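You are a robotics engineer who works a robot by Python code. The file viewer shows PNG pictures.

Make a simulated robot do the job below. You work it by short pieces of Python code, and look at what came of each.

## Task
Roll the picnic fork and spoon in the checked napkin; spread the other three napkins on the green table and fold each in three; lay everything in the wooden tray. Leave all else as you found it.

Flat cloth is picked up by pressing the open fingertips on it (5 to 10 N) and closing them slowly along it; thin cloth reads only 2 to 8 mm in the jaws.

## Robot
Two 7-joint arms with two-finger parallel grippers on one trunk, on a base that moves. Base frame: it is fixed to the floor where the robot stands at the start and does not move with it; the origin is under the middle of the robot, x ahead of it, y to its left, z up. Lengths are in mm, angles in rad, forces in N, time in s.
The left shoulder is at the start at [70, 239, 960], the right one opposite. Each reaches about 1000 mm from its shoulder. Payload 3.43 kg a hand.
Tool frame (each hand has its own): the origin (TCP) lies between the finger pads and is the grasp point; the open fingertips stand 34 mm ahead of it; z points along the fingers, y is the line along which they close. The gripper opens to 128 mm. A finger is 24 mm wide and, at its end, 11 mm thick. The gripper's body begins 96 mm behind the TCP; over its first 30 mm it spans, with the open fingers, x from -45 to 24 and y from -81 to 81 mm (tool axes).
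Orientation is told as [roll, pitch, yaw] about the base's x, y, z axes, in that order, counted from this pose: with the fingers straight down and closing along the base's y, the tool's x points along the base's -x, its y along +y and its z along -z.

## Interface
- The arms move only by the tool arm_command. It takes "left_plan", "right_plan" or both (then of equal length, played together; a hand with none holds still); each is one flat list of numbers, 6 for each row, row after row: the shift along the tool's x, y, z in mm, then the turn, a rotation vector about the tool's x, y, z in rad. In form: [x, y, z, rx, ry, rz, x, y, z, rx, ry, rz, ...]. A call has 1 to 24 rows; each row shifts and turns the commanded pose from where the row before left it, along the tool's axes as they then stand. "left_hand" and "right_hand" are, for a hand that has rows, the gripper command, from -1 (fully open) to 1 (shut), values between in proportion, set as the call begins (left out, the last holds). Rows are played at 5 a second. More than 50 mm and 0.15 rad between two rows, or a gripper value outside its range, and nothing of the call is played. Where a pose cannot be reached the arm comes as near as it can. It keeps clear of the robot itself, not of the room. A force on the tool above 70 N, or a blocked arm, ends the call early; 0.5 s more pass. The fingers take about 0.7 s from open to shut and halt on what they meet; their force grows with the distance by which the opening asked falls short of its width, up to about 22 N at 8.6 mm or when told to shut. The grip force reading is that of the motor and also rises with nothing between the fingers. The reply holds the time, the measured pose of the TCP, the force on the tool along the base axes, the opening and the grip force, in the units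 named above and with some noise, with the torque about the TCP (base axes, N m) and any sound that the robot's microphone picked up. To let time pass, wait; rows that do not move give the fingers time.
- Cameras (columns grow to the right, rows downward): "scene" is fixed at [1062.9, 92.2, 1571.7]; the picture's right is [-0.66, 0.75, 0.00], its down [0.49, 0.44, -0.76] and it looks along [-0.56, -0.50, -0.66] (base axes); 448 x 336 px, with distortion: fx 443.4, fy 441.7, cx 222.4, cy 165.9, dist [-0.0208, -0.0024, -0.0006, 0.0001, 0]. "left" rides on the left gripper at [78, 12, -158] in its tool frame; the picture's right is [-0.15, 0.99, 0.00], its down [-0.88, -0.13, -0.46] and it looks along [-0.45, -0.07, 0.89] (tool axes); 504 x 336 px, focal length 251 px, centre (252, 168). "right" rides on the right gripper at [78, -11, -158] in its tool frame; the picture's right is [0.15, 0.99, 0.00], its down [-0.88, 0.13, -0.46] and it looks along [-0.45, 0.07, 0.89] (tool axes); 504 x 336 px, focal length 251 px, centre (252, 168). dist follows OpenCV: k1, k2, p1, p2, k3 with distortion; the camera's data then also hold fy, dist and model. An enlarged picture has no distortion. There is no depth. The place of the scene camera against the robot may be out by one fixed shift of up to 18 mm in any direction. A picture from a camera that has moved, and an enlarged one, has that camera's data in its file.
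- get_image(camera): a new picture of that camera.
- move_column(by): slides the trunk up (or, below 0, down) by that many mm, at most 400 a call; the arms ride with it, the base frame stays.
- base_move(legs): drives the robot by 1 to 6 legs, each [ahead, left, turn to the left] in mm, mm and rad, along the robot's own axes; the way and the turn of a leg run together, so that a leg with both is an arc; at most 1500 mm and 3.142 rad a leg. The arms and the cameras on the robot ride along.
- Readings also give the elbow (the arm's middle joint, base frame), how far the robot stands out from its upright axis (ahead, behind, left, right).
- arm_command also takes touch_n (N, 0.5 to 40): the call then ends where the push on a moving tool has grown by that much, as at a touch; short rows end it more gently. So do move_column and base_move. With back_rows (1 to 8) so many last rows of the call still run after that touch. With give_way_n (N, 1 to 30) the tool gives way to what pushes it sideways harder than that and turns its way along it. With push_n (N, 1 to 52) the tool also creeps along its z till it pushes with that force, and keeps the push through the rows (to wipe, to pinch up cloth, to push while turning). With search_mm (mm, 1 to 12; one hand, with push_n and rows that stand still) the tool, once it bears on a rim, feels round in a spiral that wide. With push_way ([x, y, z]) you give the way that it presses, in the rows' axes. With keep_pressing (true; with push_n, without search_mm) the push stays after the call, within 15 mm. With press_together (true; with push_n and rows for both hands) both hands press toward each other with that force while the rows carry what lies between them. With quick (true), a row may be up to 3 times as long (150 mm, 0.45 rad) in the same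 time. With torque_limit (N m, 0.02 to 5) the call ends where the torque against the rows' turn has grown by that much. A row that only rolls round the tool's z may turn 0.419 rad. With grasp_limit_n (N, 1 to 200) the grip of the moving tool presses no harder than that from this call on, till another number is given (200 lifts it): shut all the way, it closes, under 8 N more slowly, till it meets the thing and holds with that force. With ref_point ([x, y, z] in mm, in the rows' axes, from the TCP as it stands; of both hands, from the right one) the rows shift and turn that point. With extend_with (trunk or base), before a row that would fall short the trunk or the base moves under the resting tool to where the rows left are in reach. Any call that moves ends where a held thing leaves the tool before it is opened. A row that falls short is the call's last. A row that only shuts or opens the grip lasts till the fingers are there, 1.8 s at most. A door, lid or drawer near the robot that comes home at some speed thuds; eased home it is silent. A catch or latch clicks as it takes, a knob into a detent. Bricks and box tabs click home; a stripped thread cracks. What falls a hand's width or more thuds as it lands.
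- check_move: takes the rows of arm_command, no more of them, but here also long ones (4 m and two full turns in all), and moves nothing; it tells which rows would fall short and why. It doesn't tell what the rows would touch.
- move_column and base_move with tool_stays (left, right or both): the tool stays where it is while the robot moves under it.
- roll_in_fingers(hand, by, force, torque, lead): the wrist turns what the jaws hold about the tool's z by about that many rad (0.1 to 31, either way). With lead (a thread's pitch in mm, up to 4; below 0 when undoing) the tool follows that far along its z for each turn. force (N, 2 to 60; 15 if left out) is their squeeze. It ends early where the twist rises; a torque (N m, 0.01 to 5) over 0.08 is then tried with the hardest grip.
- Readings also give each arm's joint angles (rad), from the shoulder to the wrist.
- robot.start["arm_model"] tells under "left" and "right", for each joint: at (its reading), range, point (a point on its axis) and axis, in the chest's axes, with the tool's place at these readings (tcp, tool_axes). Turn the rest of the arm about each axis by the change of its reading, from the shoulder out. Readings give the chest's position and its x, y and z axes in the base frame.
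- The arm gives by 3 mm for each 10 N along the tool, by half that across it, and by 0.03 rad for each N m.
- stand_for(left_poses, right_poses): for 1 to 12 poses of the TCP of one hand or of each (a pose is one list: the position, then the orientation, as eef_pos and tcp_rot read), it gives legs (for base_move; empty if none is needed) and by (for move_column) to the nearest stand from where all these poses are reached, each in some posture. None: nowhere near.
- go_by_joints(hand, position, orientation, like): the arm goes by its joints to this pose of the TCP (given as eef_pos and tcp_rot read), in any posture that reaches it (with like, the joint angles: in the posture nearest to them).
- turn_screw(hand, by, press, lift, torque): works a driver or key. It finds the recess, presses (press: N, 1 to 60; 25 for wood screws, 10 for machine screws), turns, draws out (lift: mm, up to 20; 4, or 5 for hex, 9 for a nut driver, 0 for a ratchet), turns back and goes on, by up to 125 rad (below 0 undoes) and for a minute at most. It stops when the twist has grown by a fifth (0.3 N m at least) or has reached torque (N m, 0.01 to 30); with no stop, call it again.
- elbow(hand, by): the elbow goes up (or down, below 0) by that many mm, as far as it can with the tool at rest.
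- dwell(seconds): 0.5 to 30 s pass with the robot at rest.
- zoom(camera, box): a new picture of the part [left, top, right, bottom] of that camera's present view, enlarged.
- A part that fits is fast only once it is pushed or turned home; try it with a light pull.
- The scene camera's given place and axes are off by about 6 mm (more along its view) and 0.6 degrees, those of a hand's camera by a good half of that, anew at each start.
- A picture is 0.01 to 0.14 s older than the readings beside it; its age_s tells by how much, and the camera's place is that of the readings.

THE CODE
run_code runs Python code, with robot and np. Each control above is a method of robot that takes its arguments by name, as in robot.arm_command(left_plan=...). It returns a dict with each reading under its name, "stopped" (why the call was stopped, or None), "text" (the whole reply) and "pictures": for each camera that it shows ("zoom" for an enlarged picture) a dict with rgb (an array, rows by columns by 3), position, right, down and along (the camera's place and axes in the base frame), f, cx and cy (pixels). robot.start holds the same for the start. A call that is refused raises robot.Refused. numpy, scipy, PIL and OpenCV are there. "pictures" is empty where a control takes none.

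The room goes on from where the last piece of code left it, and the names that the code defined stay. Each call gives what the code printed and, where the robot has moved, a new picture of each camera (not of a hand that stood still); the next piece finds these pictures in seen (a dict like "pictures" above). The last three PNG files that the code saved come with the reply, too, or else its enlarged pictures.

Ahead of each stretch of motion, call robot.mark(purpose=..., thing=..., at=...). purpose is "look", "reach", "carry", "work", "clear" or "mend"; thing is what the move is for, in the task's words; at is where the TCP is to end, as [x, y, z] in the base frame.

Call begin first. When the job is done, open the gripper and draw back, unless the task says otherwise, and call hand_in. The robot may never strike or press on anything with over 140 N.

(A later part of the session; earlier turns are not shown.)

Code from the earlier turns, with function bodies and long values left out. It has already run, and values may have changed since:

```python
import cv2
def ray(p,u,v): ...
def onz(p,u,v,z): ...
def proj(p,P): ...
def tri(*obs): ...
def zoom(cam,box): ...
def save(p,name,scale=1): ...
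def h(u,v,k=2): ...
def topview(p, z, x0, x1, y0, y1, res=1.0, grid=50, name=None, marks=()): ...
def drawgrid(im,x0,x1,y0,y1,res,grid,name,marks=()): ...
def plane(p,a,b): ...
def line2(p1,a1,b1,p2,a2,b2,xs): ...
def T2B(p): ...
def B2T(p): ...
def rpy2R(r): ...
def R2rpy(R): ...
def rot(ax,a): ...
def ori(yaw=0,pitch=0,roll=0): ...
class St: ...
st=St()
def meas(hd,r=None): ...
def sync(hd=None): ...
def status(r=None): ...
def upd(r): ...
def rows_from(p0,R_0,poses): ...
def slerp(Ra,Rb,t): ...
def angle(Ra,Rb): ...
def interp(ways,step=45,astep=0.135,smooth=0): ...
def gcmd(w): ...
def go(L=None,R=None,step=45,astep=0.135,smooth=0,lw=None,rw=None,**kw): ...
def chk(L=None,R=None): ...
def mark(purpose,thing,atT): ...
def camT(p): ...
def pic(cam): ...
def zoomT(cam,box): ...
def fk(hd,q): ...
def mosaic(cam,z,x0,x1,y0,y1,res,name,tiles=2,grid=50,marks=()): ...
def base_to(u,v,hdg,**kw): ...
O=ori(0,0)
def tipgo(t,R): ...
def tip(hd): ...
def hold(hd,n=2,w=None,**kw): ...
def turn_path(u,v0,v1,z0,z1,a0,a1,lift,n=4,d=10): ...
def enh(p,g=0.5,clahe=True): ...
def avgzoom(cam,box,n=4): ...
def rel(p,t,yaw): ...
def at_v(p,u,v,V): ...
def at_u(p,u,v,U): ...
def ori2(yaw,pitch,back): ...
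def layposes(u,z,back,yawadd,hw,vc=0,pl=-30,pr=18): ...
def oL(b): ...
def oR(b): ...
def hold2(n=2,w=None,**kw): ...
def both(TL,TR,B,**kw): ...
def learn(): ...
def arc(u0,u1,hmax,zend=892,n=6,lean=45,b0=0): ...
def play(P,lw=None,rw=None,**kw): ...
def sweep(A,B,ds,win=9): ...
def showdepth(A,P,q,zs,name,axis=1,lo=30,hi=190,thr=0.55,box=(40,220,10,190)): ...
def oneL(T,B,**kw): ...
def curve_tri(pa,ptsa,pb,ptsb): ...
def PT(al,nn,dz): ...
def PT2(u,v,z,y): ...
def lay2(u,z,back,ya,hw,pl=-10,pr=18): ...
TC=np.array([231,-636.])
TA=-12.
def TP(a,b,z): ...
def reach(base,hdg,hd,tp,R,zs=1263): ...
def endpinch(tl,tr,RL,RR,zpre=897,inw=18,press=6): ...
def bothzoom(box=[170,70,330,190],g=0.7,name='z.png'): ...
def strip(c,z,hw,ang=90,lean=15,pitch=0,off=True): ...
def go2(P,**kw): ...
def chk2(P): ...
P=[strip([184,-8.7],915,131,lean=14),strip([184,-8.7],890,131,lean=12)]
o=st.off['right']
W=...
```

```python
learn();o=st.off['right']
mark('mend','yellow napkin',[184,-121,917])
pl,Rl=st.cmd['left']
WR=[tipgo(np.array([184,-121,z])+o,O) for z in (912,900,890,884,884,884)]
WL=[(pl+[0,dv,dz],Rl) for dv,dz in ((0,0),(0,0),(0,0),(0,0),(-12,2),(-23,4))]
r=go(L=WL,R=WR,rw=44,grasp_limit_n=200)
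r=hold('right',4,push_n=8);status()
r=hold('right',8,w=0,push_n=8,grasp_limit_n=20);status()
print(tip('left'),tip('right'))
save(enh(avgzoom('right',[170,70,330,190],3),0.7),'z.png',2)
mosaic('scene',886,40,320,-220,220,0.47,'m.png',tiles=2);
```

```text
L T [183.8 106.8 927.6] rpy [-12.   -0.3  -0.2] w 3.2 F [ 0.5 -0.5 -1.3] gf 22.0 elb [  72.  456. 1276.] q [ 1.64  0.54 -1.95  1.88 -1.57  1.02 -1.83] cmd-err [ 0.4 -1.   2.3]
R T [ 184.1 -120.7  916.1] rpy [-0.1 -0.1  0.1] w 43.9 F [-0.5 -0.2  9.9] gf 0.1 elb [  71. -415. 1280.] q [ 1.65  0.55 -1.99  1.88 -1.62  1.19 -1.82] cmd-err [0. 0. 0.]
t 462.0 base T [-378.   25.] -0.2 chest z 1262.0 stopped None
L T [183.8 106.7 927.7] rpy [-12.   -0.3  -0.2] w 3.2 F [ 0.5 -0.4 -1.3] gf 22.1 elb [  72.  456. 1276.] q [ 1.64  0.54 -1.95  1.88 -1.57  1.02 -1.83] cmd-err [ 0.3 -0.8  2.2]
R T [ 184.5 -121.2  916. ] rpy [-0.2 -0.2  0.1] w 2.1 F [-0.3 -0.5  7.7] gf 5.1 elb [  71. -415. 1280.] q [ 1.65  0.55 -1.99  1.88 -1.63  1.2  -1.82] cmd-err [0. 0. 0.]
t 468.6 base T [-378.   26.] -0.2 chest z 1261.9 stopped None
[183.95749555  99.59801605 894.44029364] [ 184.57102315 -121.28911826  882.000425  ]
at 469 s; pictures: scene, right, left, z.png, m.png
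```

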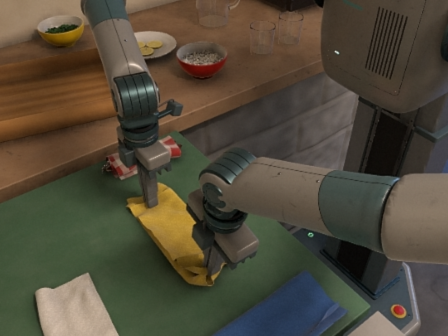

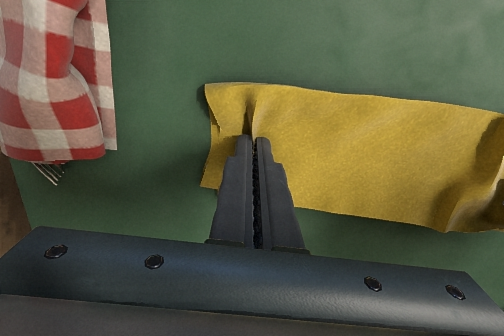

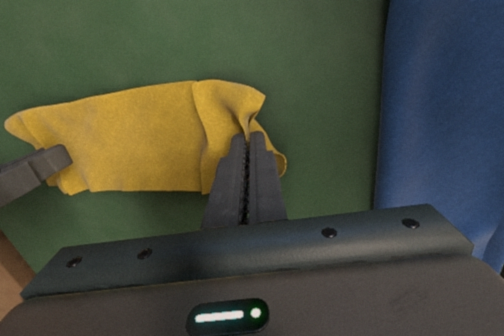

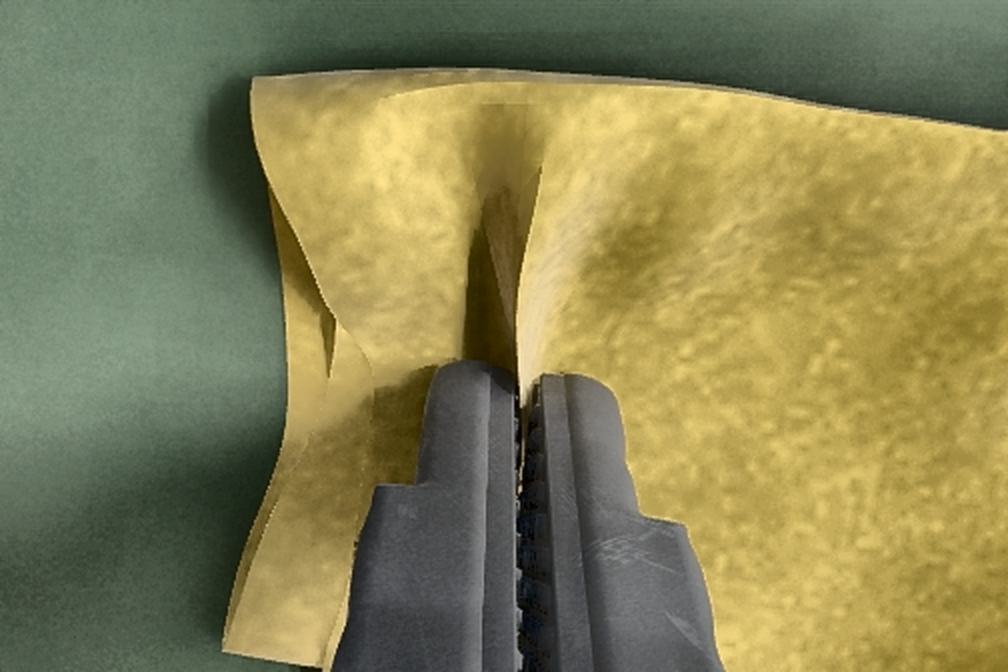

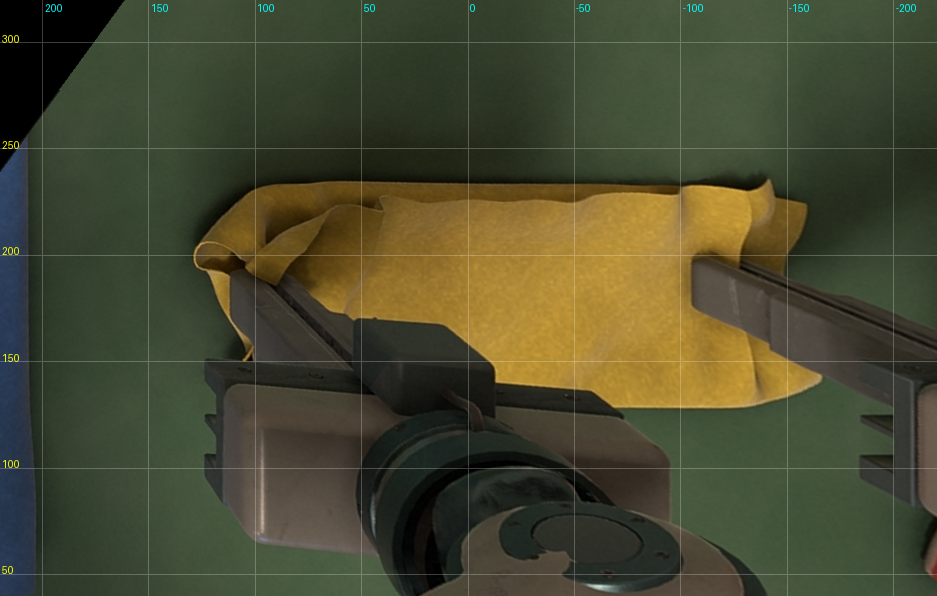

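```python
sync('right');o=st.off['right'];pl,Rl=st.cmd['left']
mark('mend','yellow napkin',[197,-143,945])
WR=[tipgo(np.array(t)+o,ori(0,0,b)) for t,b in [([184.5,-123,883],0),([184.5,-128,883.5],0),([184.5,-134,885],0),([188,-142,897],1),([197,-143,915],2.2),([197,-143,915],2.2)]]
WL=[(pl+[0,dv,dz],Rl) for dv,dz in ((0,0),(6,-1),(14,-2),(21,-3),(21,-3),(21,-3))]
r=go(L=WL,R=WR,rw=50,grasp_limit_n=200);status();learn()
mosaic('right',884,110,260,-210,-60,0.2,'mr.png',tiles=1,grid=10)
mosaic('scene',886,40,320,-220,220,0.47,'m.png',tiles=2);
```

```text
L T [183.9 127.  924.3] rpy [-12.   -0.2  -0.2] w 3.2 F [ 1.  -1.5 -0.2] gf 22.4 elb [  64.  472. 1274.] q [ 1.64  0.59 -1.95  1.89 -1.58  1.02 -1.87] cmd-err [ 0.2 -0.2  2.6]
R T [ 197.5 -143.7  947.6] rpy [2.4 0.2 0.1] w 49.7 F [0.  0.4 0.1] gf 0.0 elb [  55. -443. 1293.] q [ 1.69  0.62 -1.95  1.87 -1.56  1.21 -1.92] cmd-err [ 0.1 -0.4  3.5]
t 470.4 base T [-378.   26.] -0.2 chest z 1261.9 stopped None
at 470 s; pictures: scene, right, left, mr.png, m.png
```

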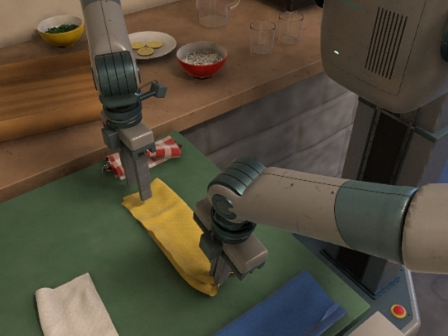

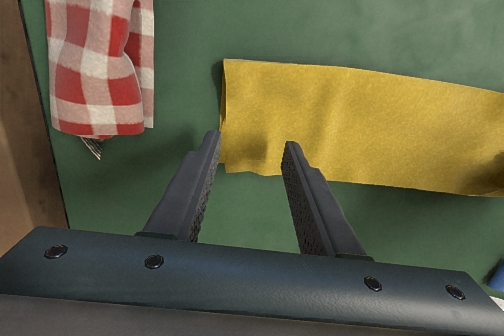

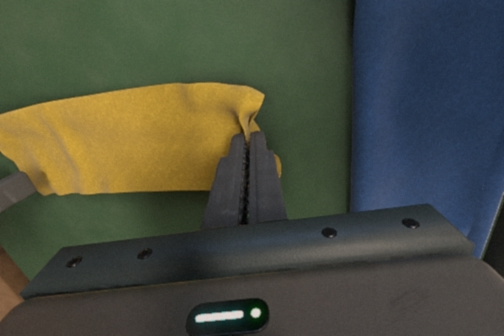

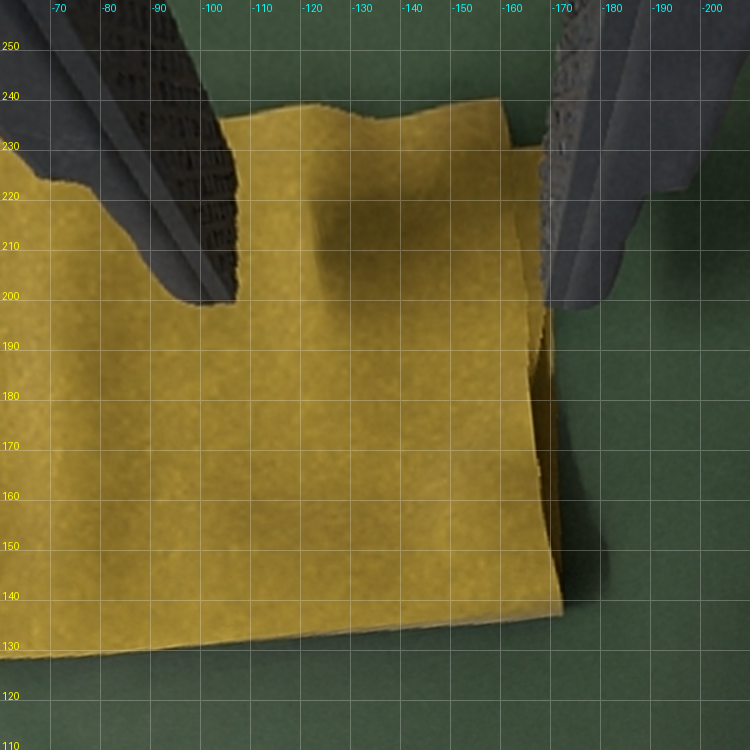

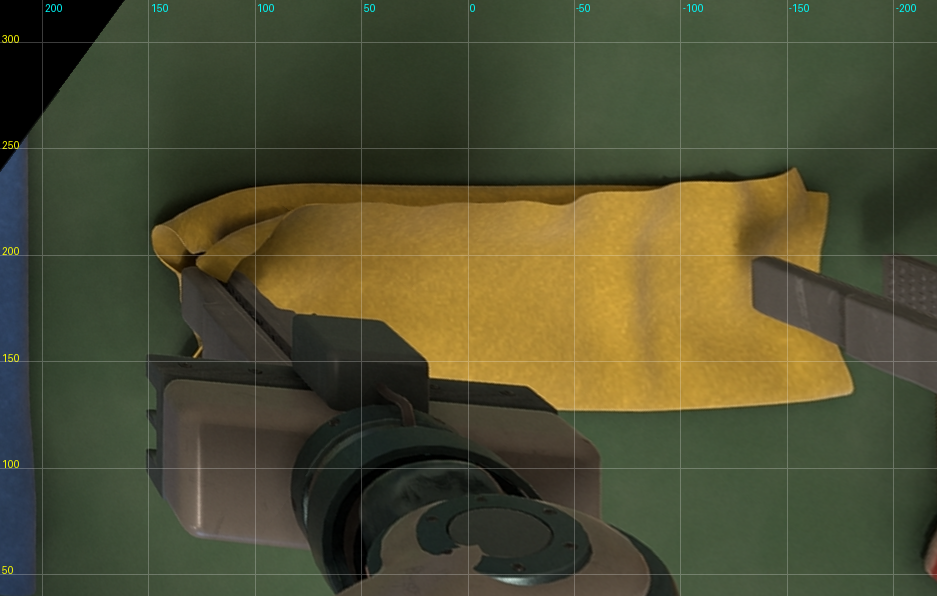

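```python
o=st.off['right'];Rr=ori(0,0,2.3)
mark('mend','yellow napkin',[197,-132,915])
r=go(R=[tipgo(np.array([197,-152,z])+o,Rr) for z in (897,883)],step=35)
r=hold('right',4,push_n=8);status()
pr,Rr=st.cmd['right']
r=go(R=[(pr+[0,19*f,0],Rr) for f in (.2,.4,.6,.8,1,1,1,1)],rw=0,push_n=7,grasp_limit_n=20);status()
print(tip('left'),tip('right'))
save(enh(avgzoom('right',[170,70,330,190],3),0.7),'z.png',2)
mosaic('scene',886,40,320,-220,220,0.47,'m.png',tiles=2);
```

```text
L T [183.5 126.9 924.5] rpy [-12.   -0.3  -0.2] w 3.2 F [ 0.4 -1.4 -0.6] gf 21.8 elb [  64.  472. 1274.] q [ 1.63  0.58 -1.95  1.89 -1.58  1.02 -1.87] cmd-err [ 0.6 -0.   2.4]
R T [ 196.4 -153.3  915.1] rpy [2.1 0.1 0.1] w 49.7 F [-1.1 -1.1  8.3] gf 0.5 elb [  54. -447. 1273.] q [ 1.63  0.63 -1.96  1.85 -1.61  1.18 -1.93] cmd-err [0. 0. 0.]
t 472.3 base T [-378.   25.] -0.2 chest z 1262.0 stopped None
L T [183.6 127.1 924.7] rpy [-12.   -0.3  -0.2] w 3.2 F [ 0.4 -1.7 -1.1] gf 21.9 elb [  63.  473. 1274.] q [ 1.63  0.59 -1.95  1.89 -1.58  1.02 -1.87] cmd-err [ 0.5 -0.3  2.2]
R T [ 196.6 -135.   915.4] rpy [2.8 0.2 0.1] w 10.0 F [-0.3 -2.6  6.7] gf 21.0 elb [  60. -435. 1270.] q [ 1.62  0.6  -1.95  1.84 -1.61  1.18 -1.9 ] cmd-err [0. 0. 0.]
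t 474.1 base T [-378.   25.] -0.2 chest z 1261.9 stopped None
[183.73840479 120.0127656  891.44029364] [ 196.46500089 -133.3437873   881.44096165]
at 474 s; pictures: scene, right, z.png, m.png
```

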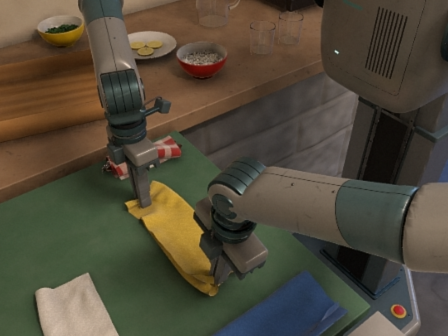

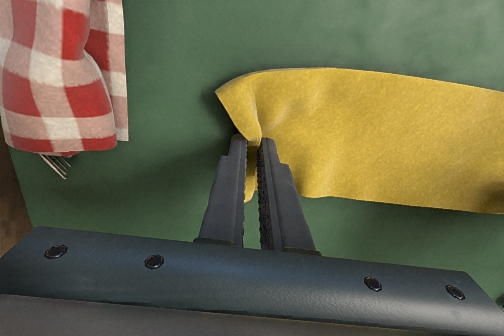

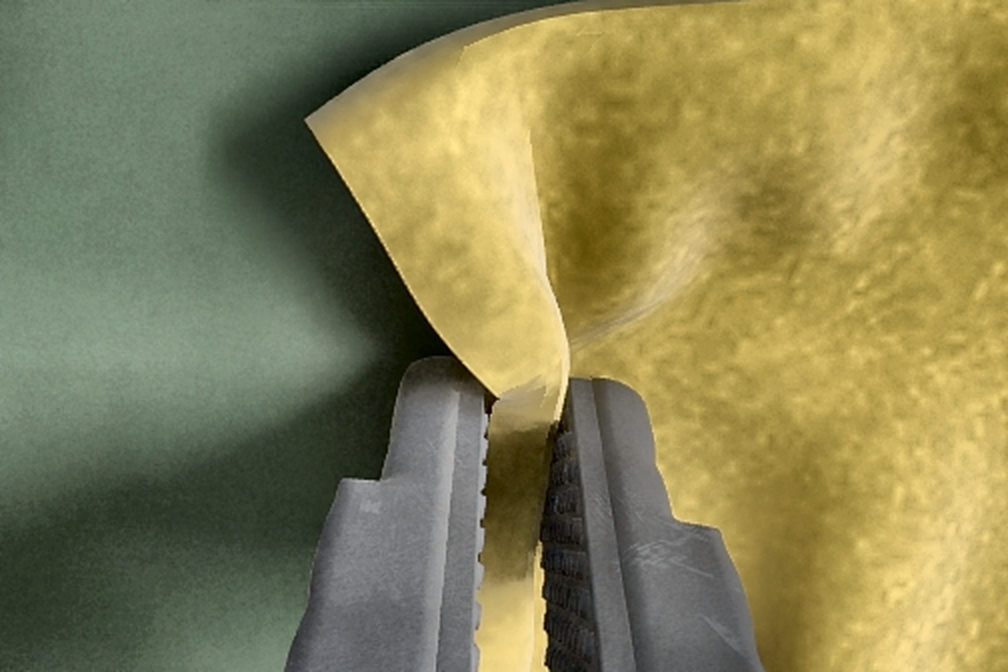

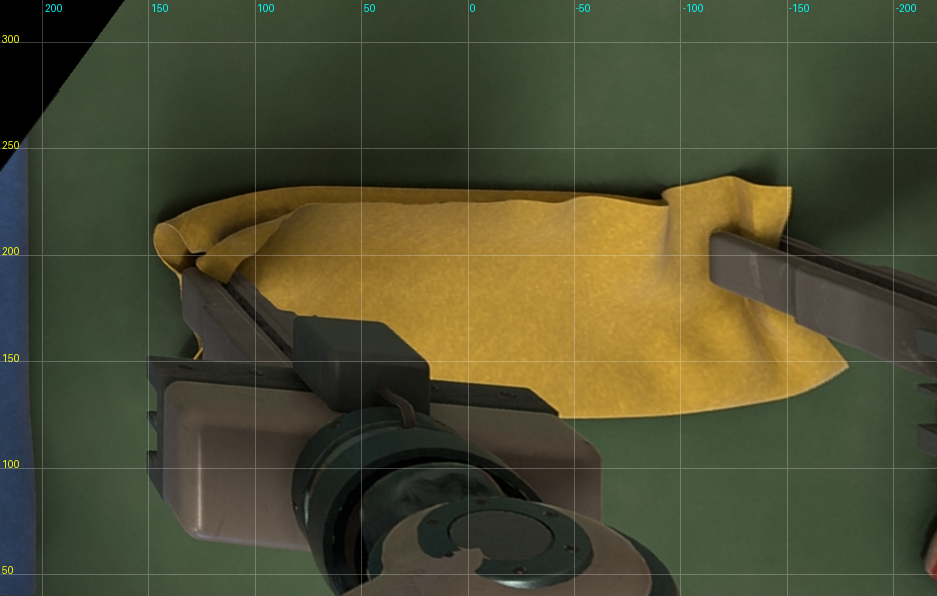

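```python
mark('carry','yellow napkin',[184,130,985])
def lr(tl,tr,lean,ang=90):
    return tipgo(np.array(tl)+st.off['left'],ori(ang-90,0,-lean)),tipgo(np.array(tr)+st.off['right'],ori(ang-90,0,lean))
P=[lr([184,120,900],[196,-134,895],10),lr([184,121,925],[196,-134,925],13),lr([184,122,960],[196,-134,960],15)]
r=go2(P+[P[-1]],step=20,astep=0.08);status();print(np.linalg.norm(tip('left')-tip('right')))
bothzoom([130,50,370,210])
save(enh(avgzoom('scene',[90,140,290,290],3),0.7),'hs.png',2)
```

```text
L T [184.6 131.  993.1] rpy [-15.1  -0.1  -0.2] w 3.2 F [ 0.1 -1.5 -0.7] gf 22.0 elb [  49.  493. 1307.] q [ 1.71  0.64 -1.88  1.93 -1.46  1.07 -1.92] cmd-err [-0.4 -0.4  2.4]
R T [ 196.6 -142.7  993.8] rpy [14.6  0.1  0.1] w 9.9 F [-0.1  0.1 -0.5] gf 21.9 elb [  23. -488. 1291.] q [ 1.67  0.75 -1.82  1.9  -1.45  1.14 -2.04] cmd-err [-0.5 -0.5  2.6]
t 476.0 base T [-378.   25.] -0.2 chest z 1265.7 stopped None
256.4718639758189
at 476 s; pictures: scene, right, left, z.png, hs.png
```

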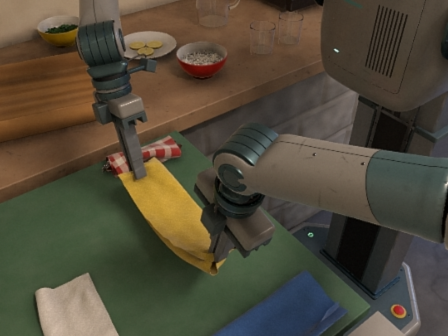

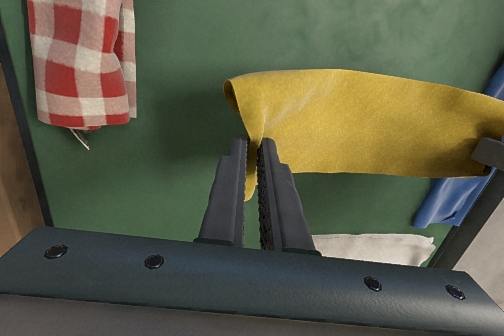

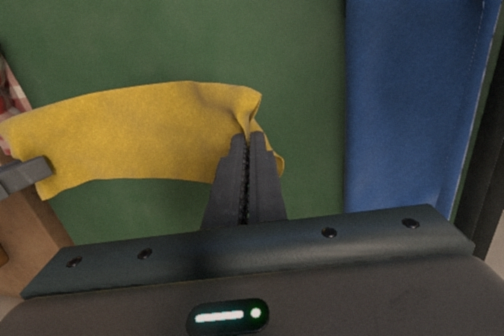

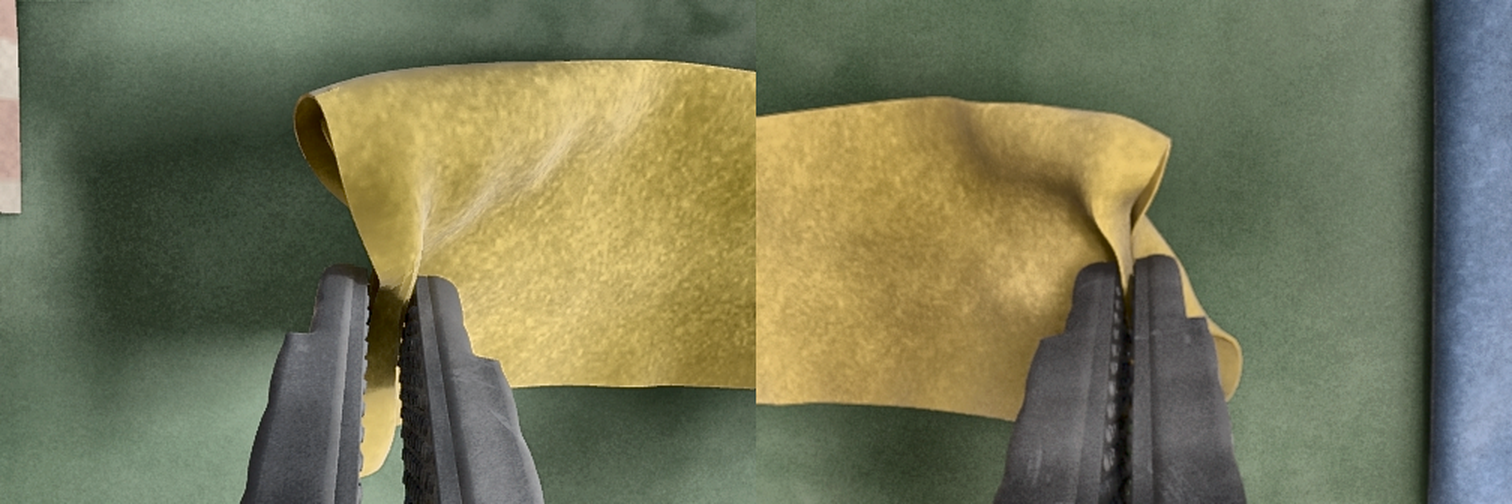

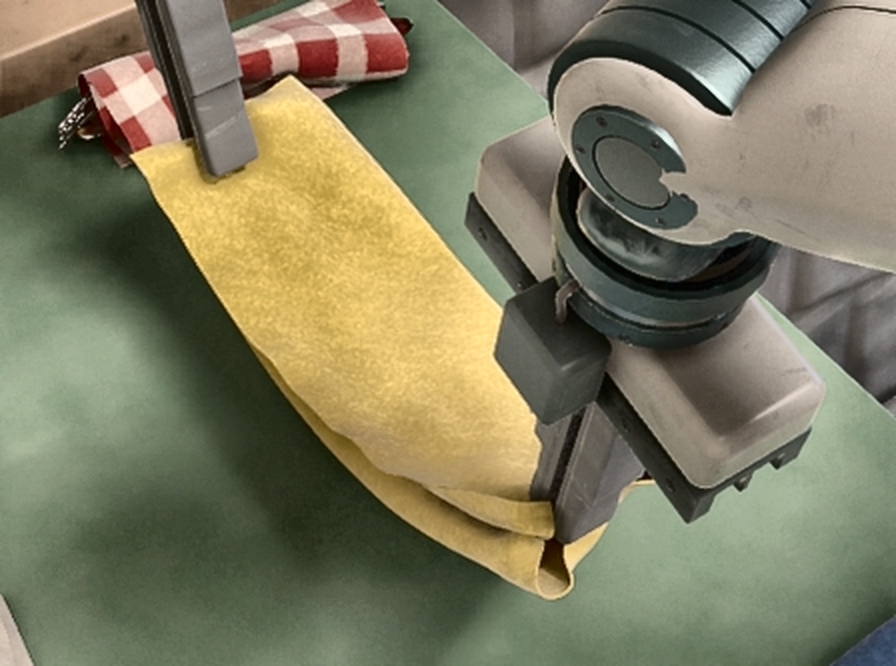

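```python
mark('carry','yellow napkin',TP(128,80,945))
P=[lr([184,150,1020],[196,-106,1020],15),lr([184,250,1080],[196,-6,1080],15)]
if chk2(P):
    r=go2(P,step=40,smooth=1)
    r=base_to(-225,-35,-88);status();print(r['text'][:300])
    print(tip('left'),tip('right'))
```

```text
every row is in reach
L T [  34.7 -591.5 1113.2] rpy [-15.1  -0.1 -87.8] w 3.2 F [-1.5 -1.4 -0.9] gf 21.7 elb [ 347. -359. 1349.] q [ 1.91  0.92 -1.8   1.92 -1.22  1.32 -2.19] cmd-err [0. 0. 0.]
R T [-236.9 -616.3 1113.8] rpy [ 14.6   0.  -87.6] w 9.8 F [-0.2 -0.   0.3] gf 20.7 elb [-618. -507. 1360.] q [ 1.84  0.48 -1.71  1.81 -1.28  1.26 -1.85] cmd-err [0. 0. 0.]
t 482.6 base T [-228.  -38.] -87.8 chest z 1260.4 stopped None
time_s: 482.6
left_eef_pos: [416.9, -897.5, 1113.2]
left_tcp_rot: [-0.264, -0.002, -1.745]
left_wrist_force: [-1.8, -1.0, -0.9]
left_wrist_torque: [0.16, -0.25, -0.07]
left_width: 3.2
left_gripper_force: 21.7
left_joint angles: [1.909, 0.916, -1.805, 1.922, -1.22, 1.318, -2.189]
left_elbow: [771.0, 
[  25.82517645 -591.93778924 1080.37803211] [-228.34550663 -615.92635283 1080.89944795]
at 483 s; pictures: scene, right, left
```

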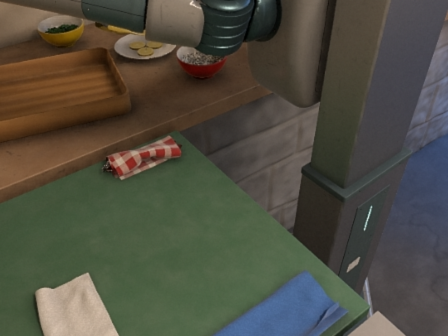

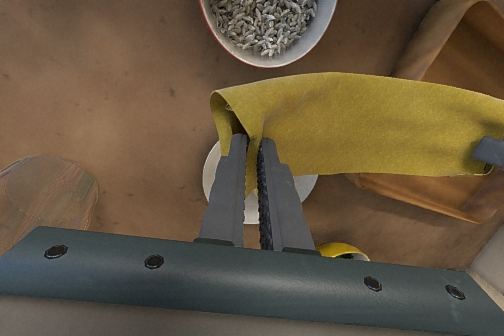

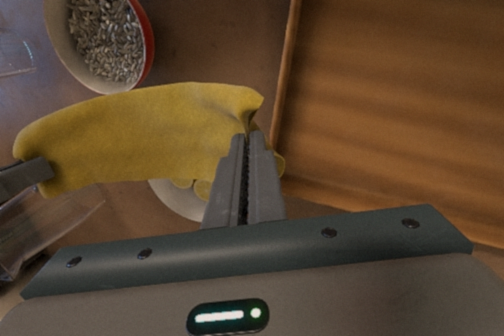

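```python
def trp(b,z,lean=15,pitch=-10,hw=128,a0=0,dbr=12,dbl=0,off=True):
    o=st.off if off else {'left':0,'right':0}
    return tipgo(TP(a0+hw,b+dbl,z)+o['left'],ori(TA-90,pitch,-lean)),tipgo(TP(a0-hw,b+dbr,z)+o['right'],ori(TA-90,pitch,lean))
P=[trp(75,1030)]
test=P+[trp(80,960),trp(80,918),trp(80,925,hw=150),trp(80,990,hw=150,lean=8)]
if chk2(test):
    r=go2(P+P,step=40);status();learn()
    save(enh(pic('left'),0.7),'l.png',2);save(enh(pic('right'),0.7),'r.png',2)
```

```text
left hand would fall short: row 1, 2, 3, 4, 5 (row 1: joint 7 at its end (1 is at the shoulder); short by 106.0 mm and 0.087 rad; another posture of the arm reaches the last pose; with extend_with the robot looks for a place from which the rows are in reach)
at 483 s; pictures: scene
```

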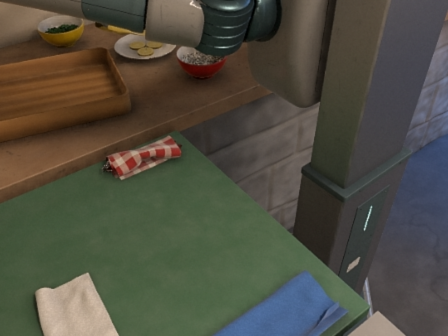

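```python
def quiet(L=None,R=None):
    a={}
    for k,w in (('left',L),('right',R)):
        if w is not None: a[k+'_plan']=rows_from(*st.cmd[k],w)
    t=robot.check_move(**a)['text']
    if 'every row' in t: return 'ok'
    import re
    m=re.search(r'\(row (\d+): ([^;(]*).*?short by ([\d.]+) mm and ([\d.]+)',t)
    return 'r%s %s %s/%s'%(m.group(1),m.group(2)[:8],m.group(3),m.group(4)) if m else t[:80]
for b in (80,0,-85):
  for lean in (0,-15,-30):
    out=[]
    for dy in (0,15,30):
        Rl=ori(TA-90+dy,-10,-lean)
        out.append(quiet(L=[tipgo(TP(118,b,1030),Rl),tipgo(TP(118,b,918),Rl)]))
    print(b,lean,out)
```

```text
80 0 ['r1 joint 7  49.0/0.052', 'ok', 'ok']
80 -15 ['ok', 'ok', 'ok']
80 -30 ['ok', 'ok', 'ok']
0 0 ['r1 joint 7  25.0/0.035', 'ok', 'ok']
0 -15 ['ok', 'ok', 'ok']
0 -30 ['ok', 'ok', 'ok']
-85 0 ['r1 joint 7  20.0/0.017', 'ok', 'ok']
-85 -15 ['ok', 'ok', 'ok']
-85 -30 ['ok', 'ok', 'ok']
at 483 s; pictures: scene
```

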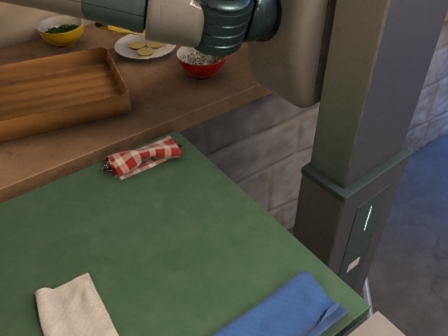

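```python
def trp(b,z,leanL=-8,leanR=12,dy=10,pitch=-10,al=122,ar=-132,dbr=12,dbl=0,off=True):
    o=st.off if off else {'left':0,'right':0}
    return tipgo(TP(al,b+dbl,z)+o['left'],ori(TA-90+dy,pitch,-leanL)),tipgo(TP(ar,b+dbr,z)+o['right'],ori(TA-90,pitch,leanR))
P=[trp(75,1025)]
test=P+[trp(80,960),trp(80,918),trp(80,925,al=150,ar=-155,dy=16),trp(80,990,al=150,ar=-155,dy=16)]
if chk2(test):
    r=go2(P+P,step=40);status();learn()
    save(enh(pic('left'),0.7),'l.png',2);save(enh(pic('right'),0.7),'r.png',2)
```

```text
every row is in reach
L T [ 328.8 -729.8 1061.7] rpy [  8.1 -10.  -92.1] w 3.2 F [-0.6 -1.7 -1.1] gf 22.4 elb [ 358. -351. 1321.] q [ 1.83  0.96 -1.92  1.32 -1.58  1.35 -2.85] cmd-err [ 1.6  0.9 -0.9]
R T [  76.3 -687.  1061.2] rpy [  12.   -10.  -101.8] w 9.8 F [ 0.3 -0.   1.2] gf 20.8 elb [-278. -502. 1321.] q [ 1.74 -0.33 -1.78  0.93 -1.44  1.23 -1.65] cmd-err [1.9 0.1 0.1]
t 486.5 base T [-227.  -38.] -87.8 chest z 1260.5 stopped None
at 487 s; pictures: scene, right, left, l.png, r.png
```

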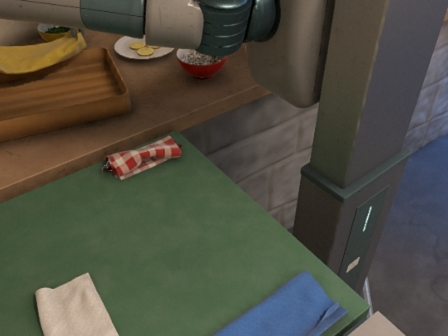

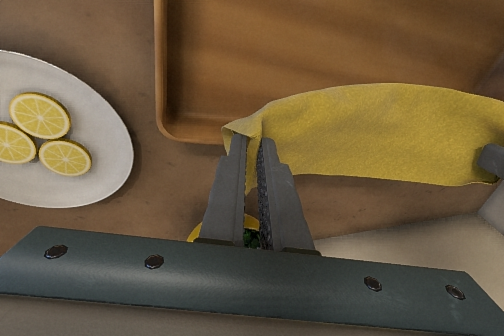

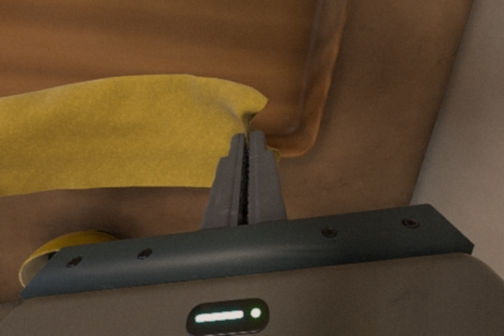

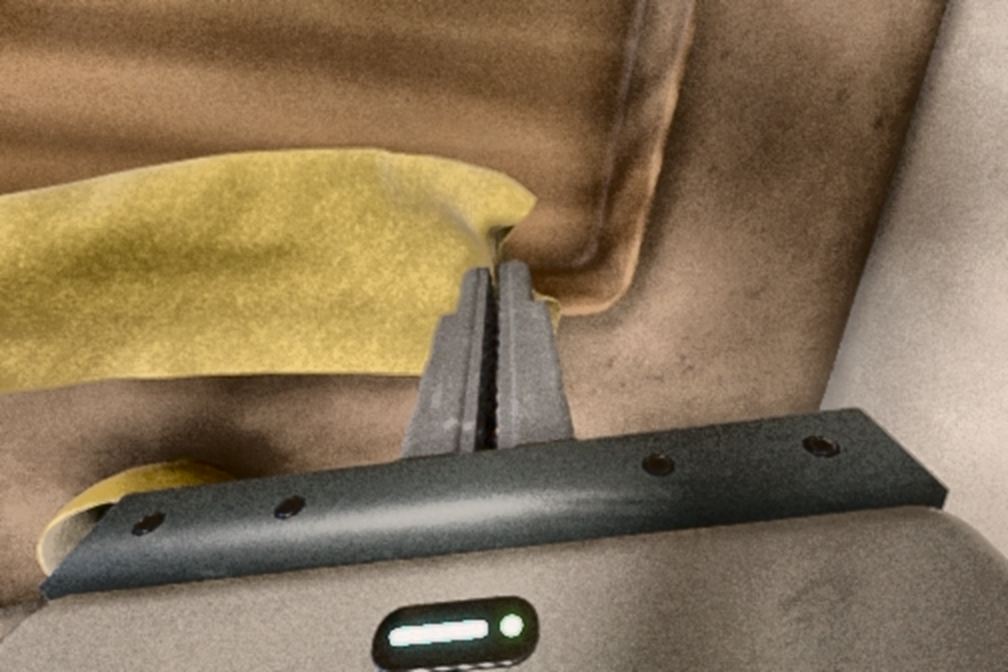

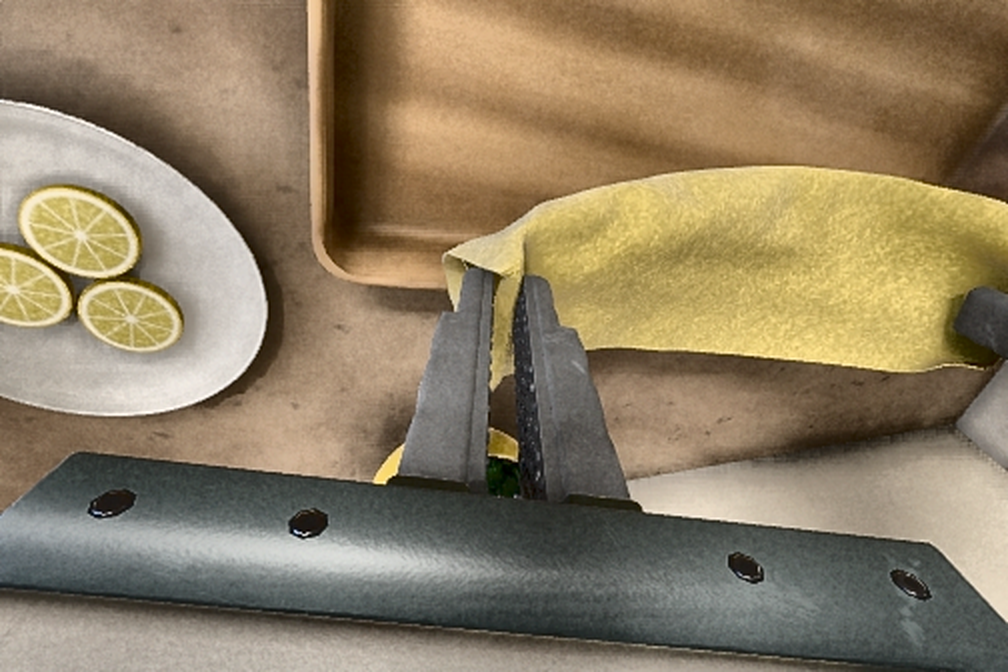

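```python
def trayview(p,z,name=None,res=0.5,a0=-250,a1=250,b0=-200,b1=200,grid=50):
    A,Bb=np.meshgrid(np.arange(a0,a1,res),np.arange(b0,b1,res));t=np.radians(TA)
    P=np.stack([TC[0]+A*np.cos(t)+Bb*np.sin(t),TC[1]+A*np.sin(t)-Bb*np.cos(t),np.full_like(A,z)],-1).reshape(-1,3)
    uv=proj(p,P).astype(np.float32);uv[(P-np.array(p['position']))@np.array(p['along'])<=0]=-10
    im=cv2.remap(np.ascontiguousarray(p['rgb']),uv[:,0].reshape(A.shape),uv[:,1].reshape(A.shape),cv2.INTER_CUBIC)
    if name:
        im=enh(im,0.75).copy();ov=im.copy()
        for a in np.arange(np.ceil(a0/grid)*grid,a1,grid):
            x=int((a-a0)/res);cv2.line(ov,(x,0),(x,im.shape[0]),(255,255,255),1);cv2.putText(im,'%d'%a,(x+2,12),0,0.4,(0,255,255),1);cv2.putText(ov,'%d'%a,(x+2,12),0,0.4,(0,255,255),1)
        for b in np.arange(np.ceil(b0/grid)*grid,b1,grid):
            y=int((b-b0)/res);cv2.line(ov,(0,y),(im.shape[1],y),(255,255,255),1);cv2.putText(im,'%d'%b,(2,y-2),0,0.4,(255,255,0),1);cv2.putText(ov,'%d'%b,(2,y-2),0,0.4,(255,255,0),1)
        save(cv2.addWeighted(im,0.7,ov,0.3,0),name)
    return im
def avgpic(cam,n=4):
    ps=[pic(cam) for _ in range(n)];p=ps[-1];p['rgb']=np.mean([q['rgb'] for q in ps],0).astype(np.uint8);return p
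TL_=avgpic('left');TR_=avgpic('right')
trayview(TL_,955,'tl.png');trayview(TR_,955,'tr.png')
save(enh(avgzoom('scene',[0,10,140,115],3),0.7),'hs.png',2)
```

```text
at 487 s; pictures: tl.png, tr.png, hs.png
```

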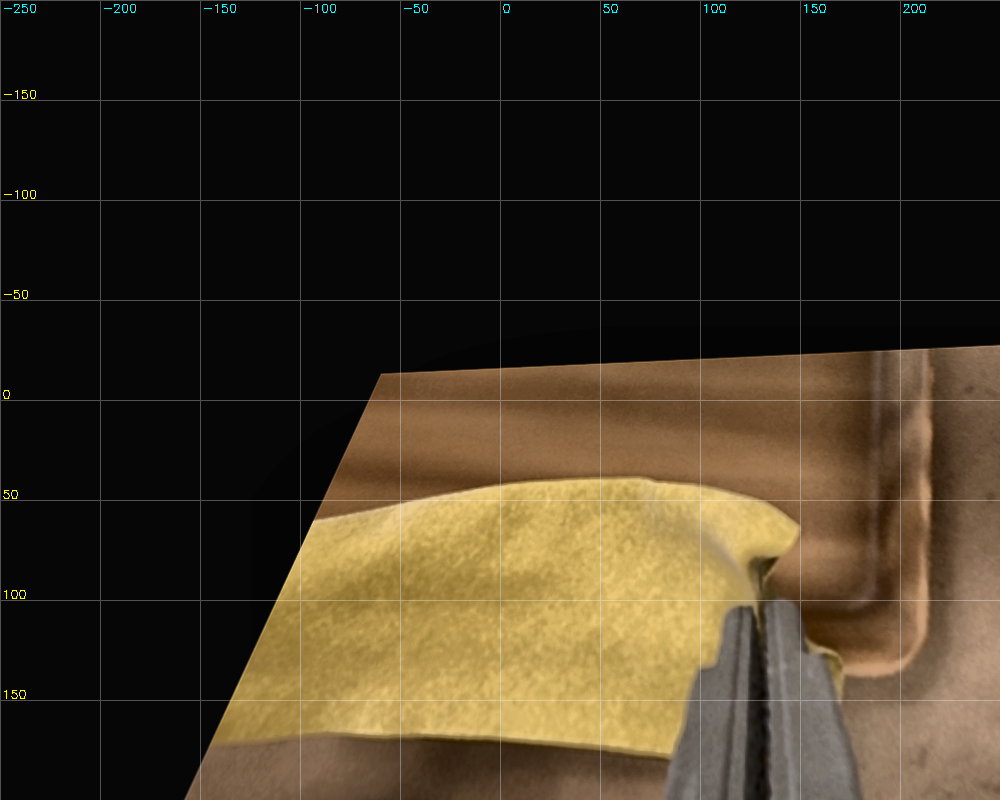

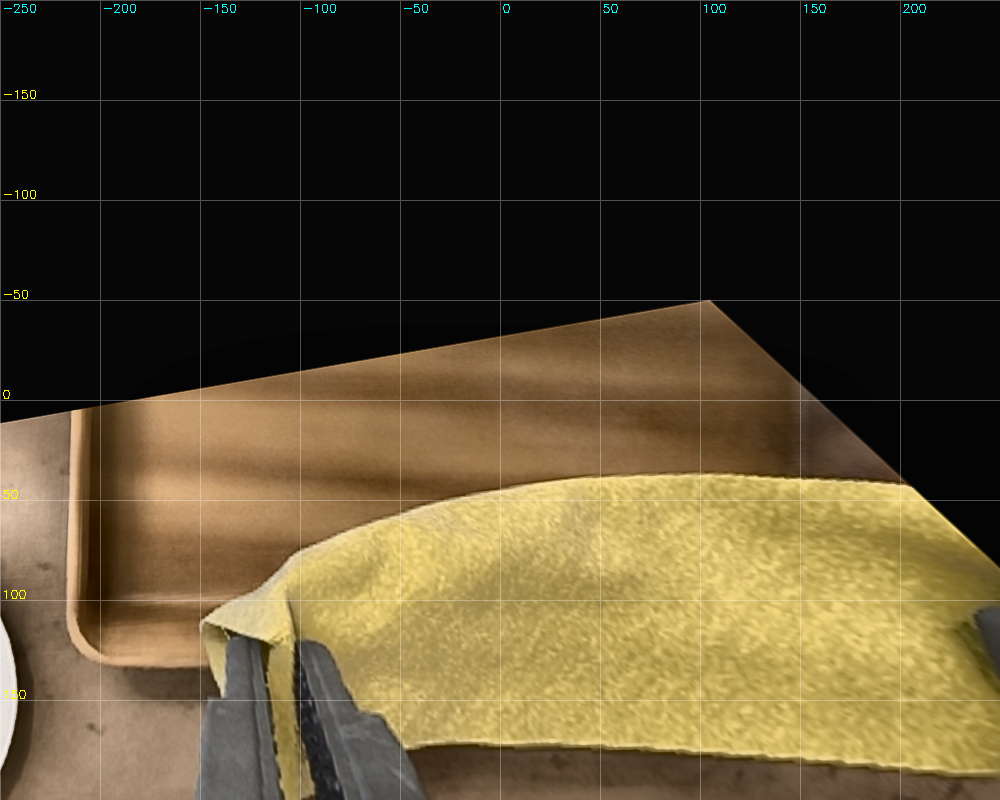

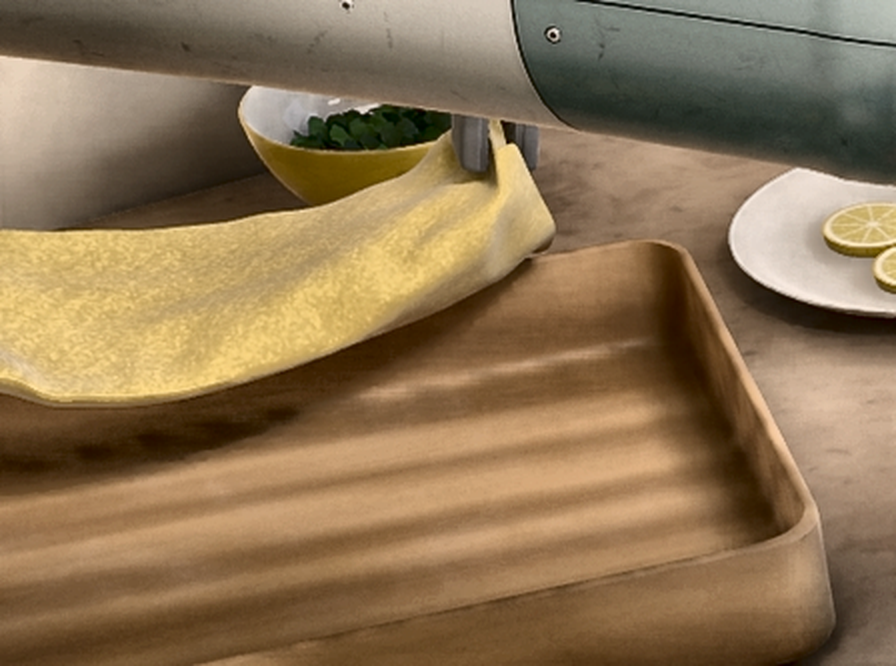

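```python
def toTray(P):
    t=np.radians(TA);d=np.array(P[:2])-TC
    return np.array([d[0]*np.cos(t)+d[1]*np.sin(t),d[0]*np.sin(t)-d[1]*np.cos(t),P[2]])
cl,cr=toTray(TL_['position']),toTray(TR_['position']);print(cl,cr)
for z in (900,905,910,915):
    kl=(cl[2]-z)/(cl[2]-955);kr=(cr[2]-z)/(cr[2]-955)
    print(z,'far end junction a: L %.1f R %.1f'%(cl[0]+(187-cl[0])*kl,cr[0]+(148-cr[0])*kr),' side junction b: L %.1f R %.1f'%(cl[1]+(101-cl[1])*kl,cr[1]+(100-cr[1])*kr))
save(enh(avgzoom('right',[190,80,310,190],3),0.7),'z.png',2)
trayview(avgzoom('right',[400,0,504,100],4),907,'tr.png',0.25,100,260,-60,60,10)
trayview(avgzoom('left',[280,0,380,100],4),907,'tl.png',0.25,100,260,-60,60,10);
```

```text
[  87.40895594  -29.25435003 1205.        ] [-184.87643002  -21.34305485 1198.1       ]
900 far end junction a: L 208.9 R 223.3  side junction b: L 129.7 R 127.5
905 far end junction a: L 206.9 R 216.5  side junction b: L 127.1 R 125.0
910 far end junction a: L 204.9 R 209.6  side junction b: L 124.4 R 122.5
915 far end junction a: L 202.9 R 202.8  side junction b: L 121.8 R 120.0
at 487 s; pictures: z.png, tr.png, tl.png
```

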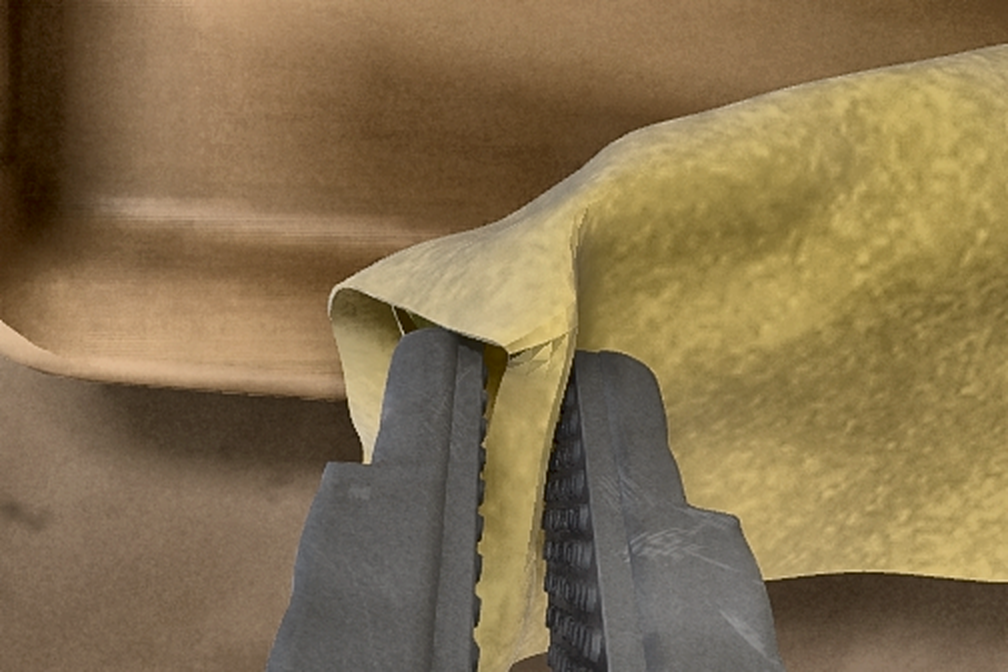

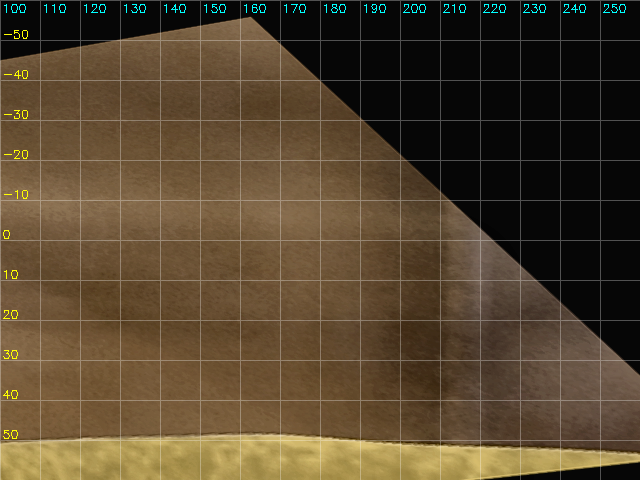

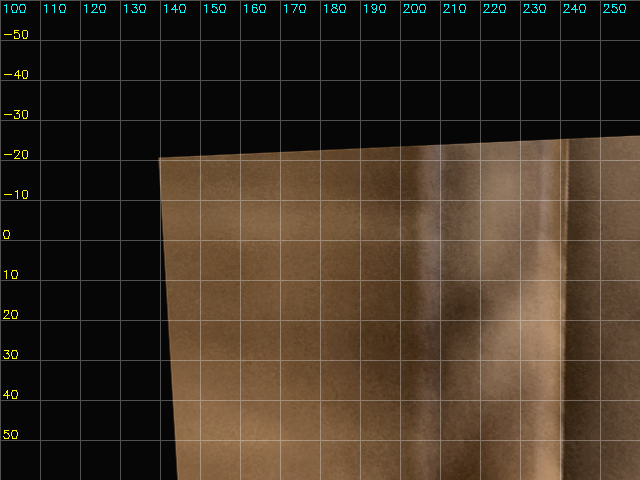

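```python
TC=np.array([234.5,-619.4]);TA=-13.
mark('carry','yellow napkin',TP(122,84,952))
kw=dict(dy=12,leanL=-6,leanR=14,pitch=-6)
P=[trp(25,985,**kw),trp(30,962,**kw),trp(50,942,al=123,ar=-133,**kw),trp(70,928,al=124,ar=-134,**kw),trp(83,921,al=124,ar=-134,**kw)]
if chk2(P):
    r=go2(P+[P[-1]],step=25);status();learn();print(toTray(tip('left')),toTray(tip('right')))
    bothzoom([130,40,370,200])
    save(enh(avgzoom('scene',[0,30,140,135],3),0.7),'hs.png',2)
```

```text
every row is in reach
L T [ 332.7 -724.9  954.2] rpy [  6.   -5.9 -91.2] w 3.2 F [-0.2 -0.4 -0.2] gf 21.9 elb [ 349. -370. 1275.] q [ 1.66  0.92 -1.95  1.22 -1.54  1.23 -2.88] cmd-err [ 2.1  1.1 -0.5]
R T [  75.4 -676.2  953.7] rpy [  13.8   -5.8 -102.8] w 9.8 F [0.  0.8 0.2] gf 20.1 elb [-284. -509. 1253.] q [ 1.57 -0.32 -1.84  0.94 -1.5   1.1  -1.62] cmd-err [ 1.8 -0.3  0.2]
t 489.1 base T [-227.  -38.] -87.8 chest z 1259.9 stopped None
[123.60090176  83.34723738 920.56645407] [-134.10158629   94.4672608   920.85086936]
at 489 s; pictures: scene, right, left, z.png, hs.png
```

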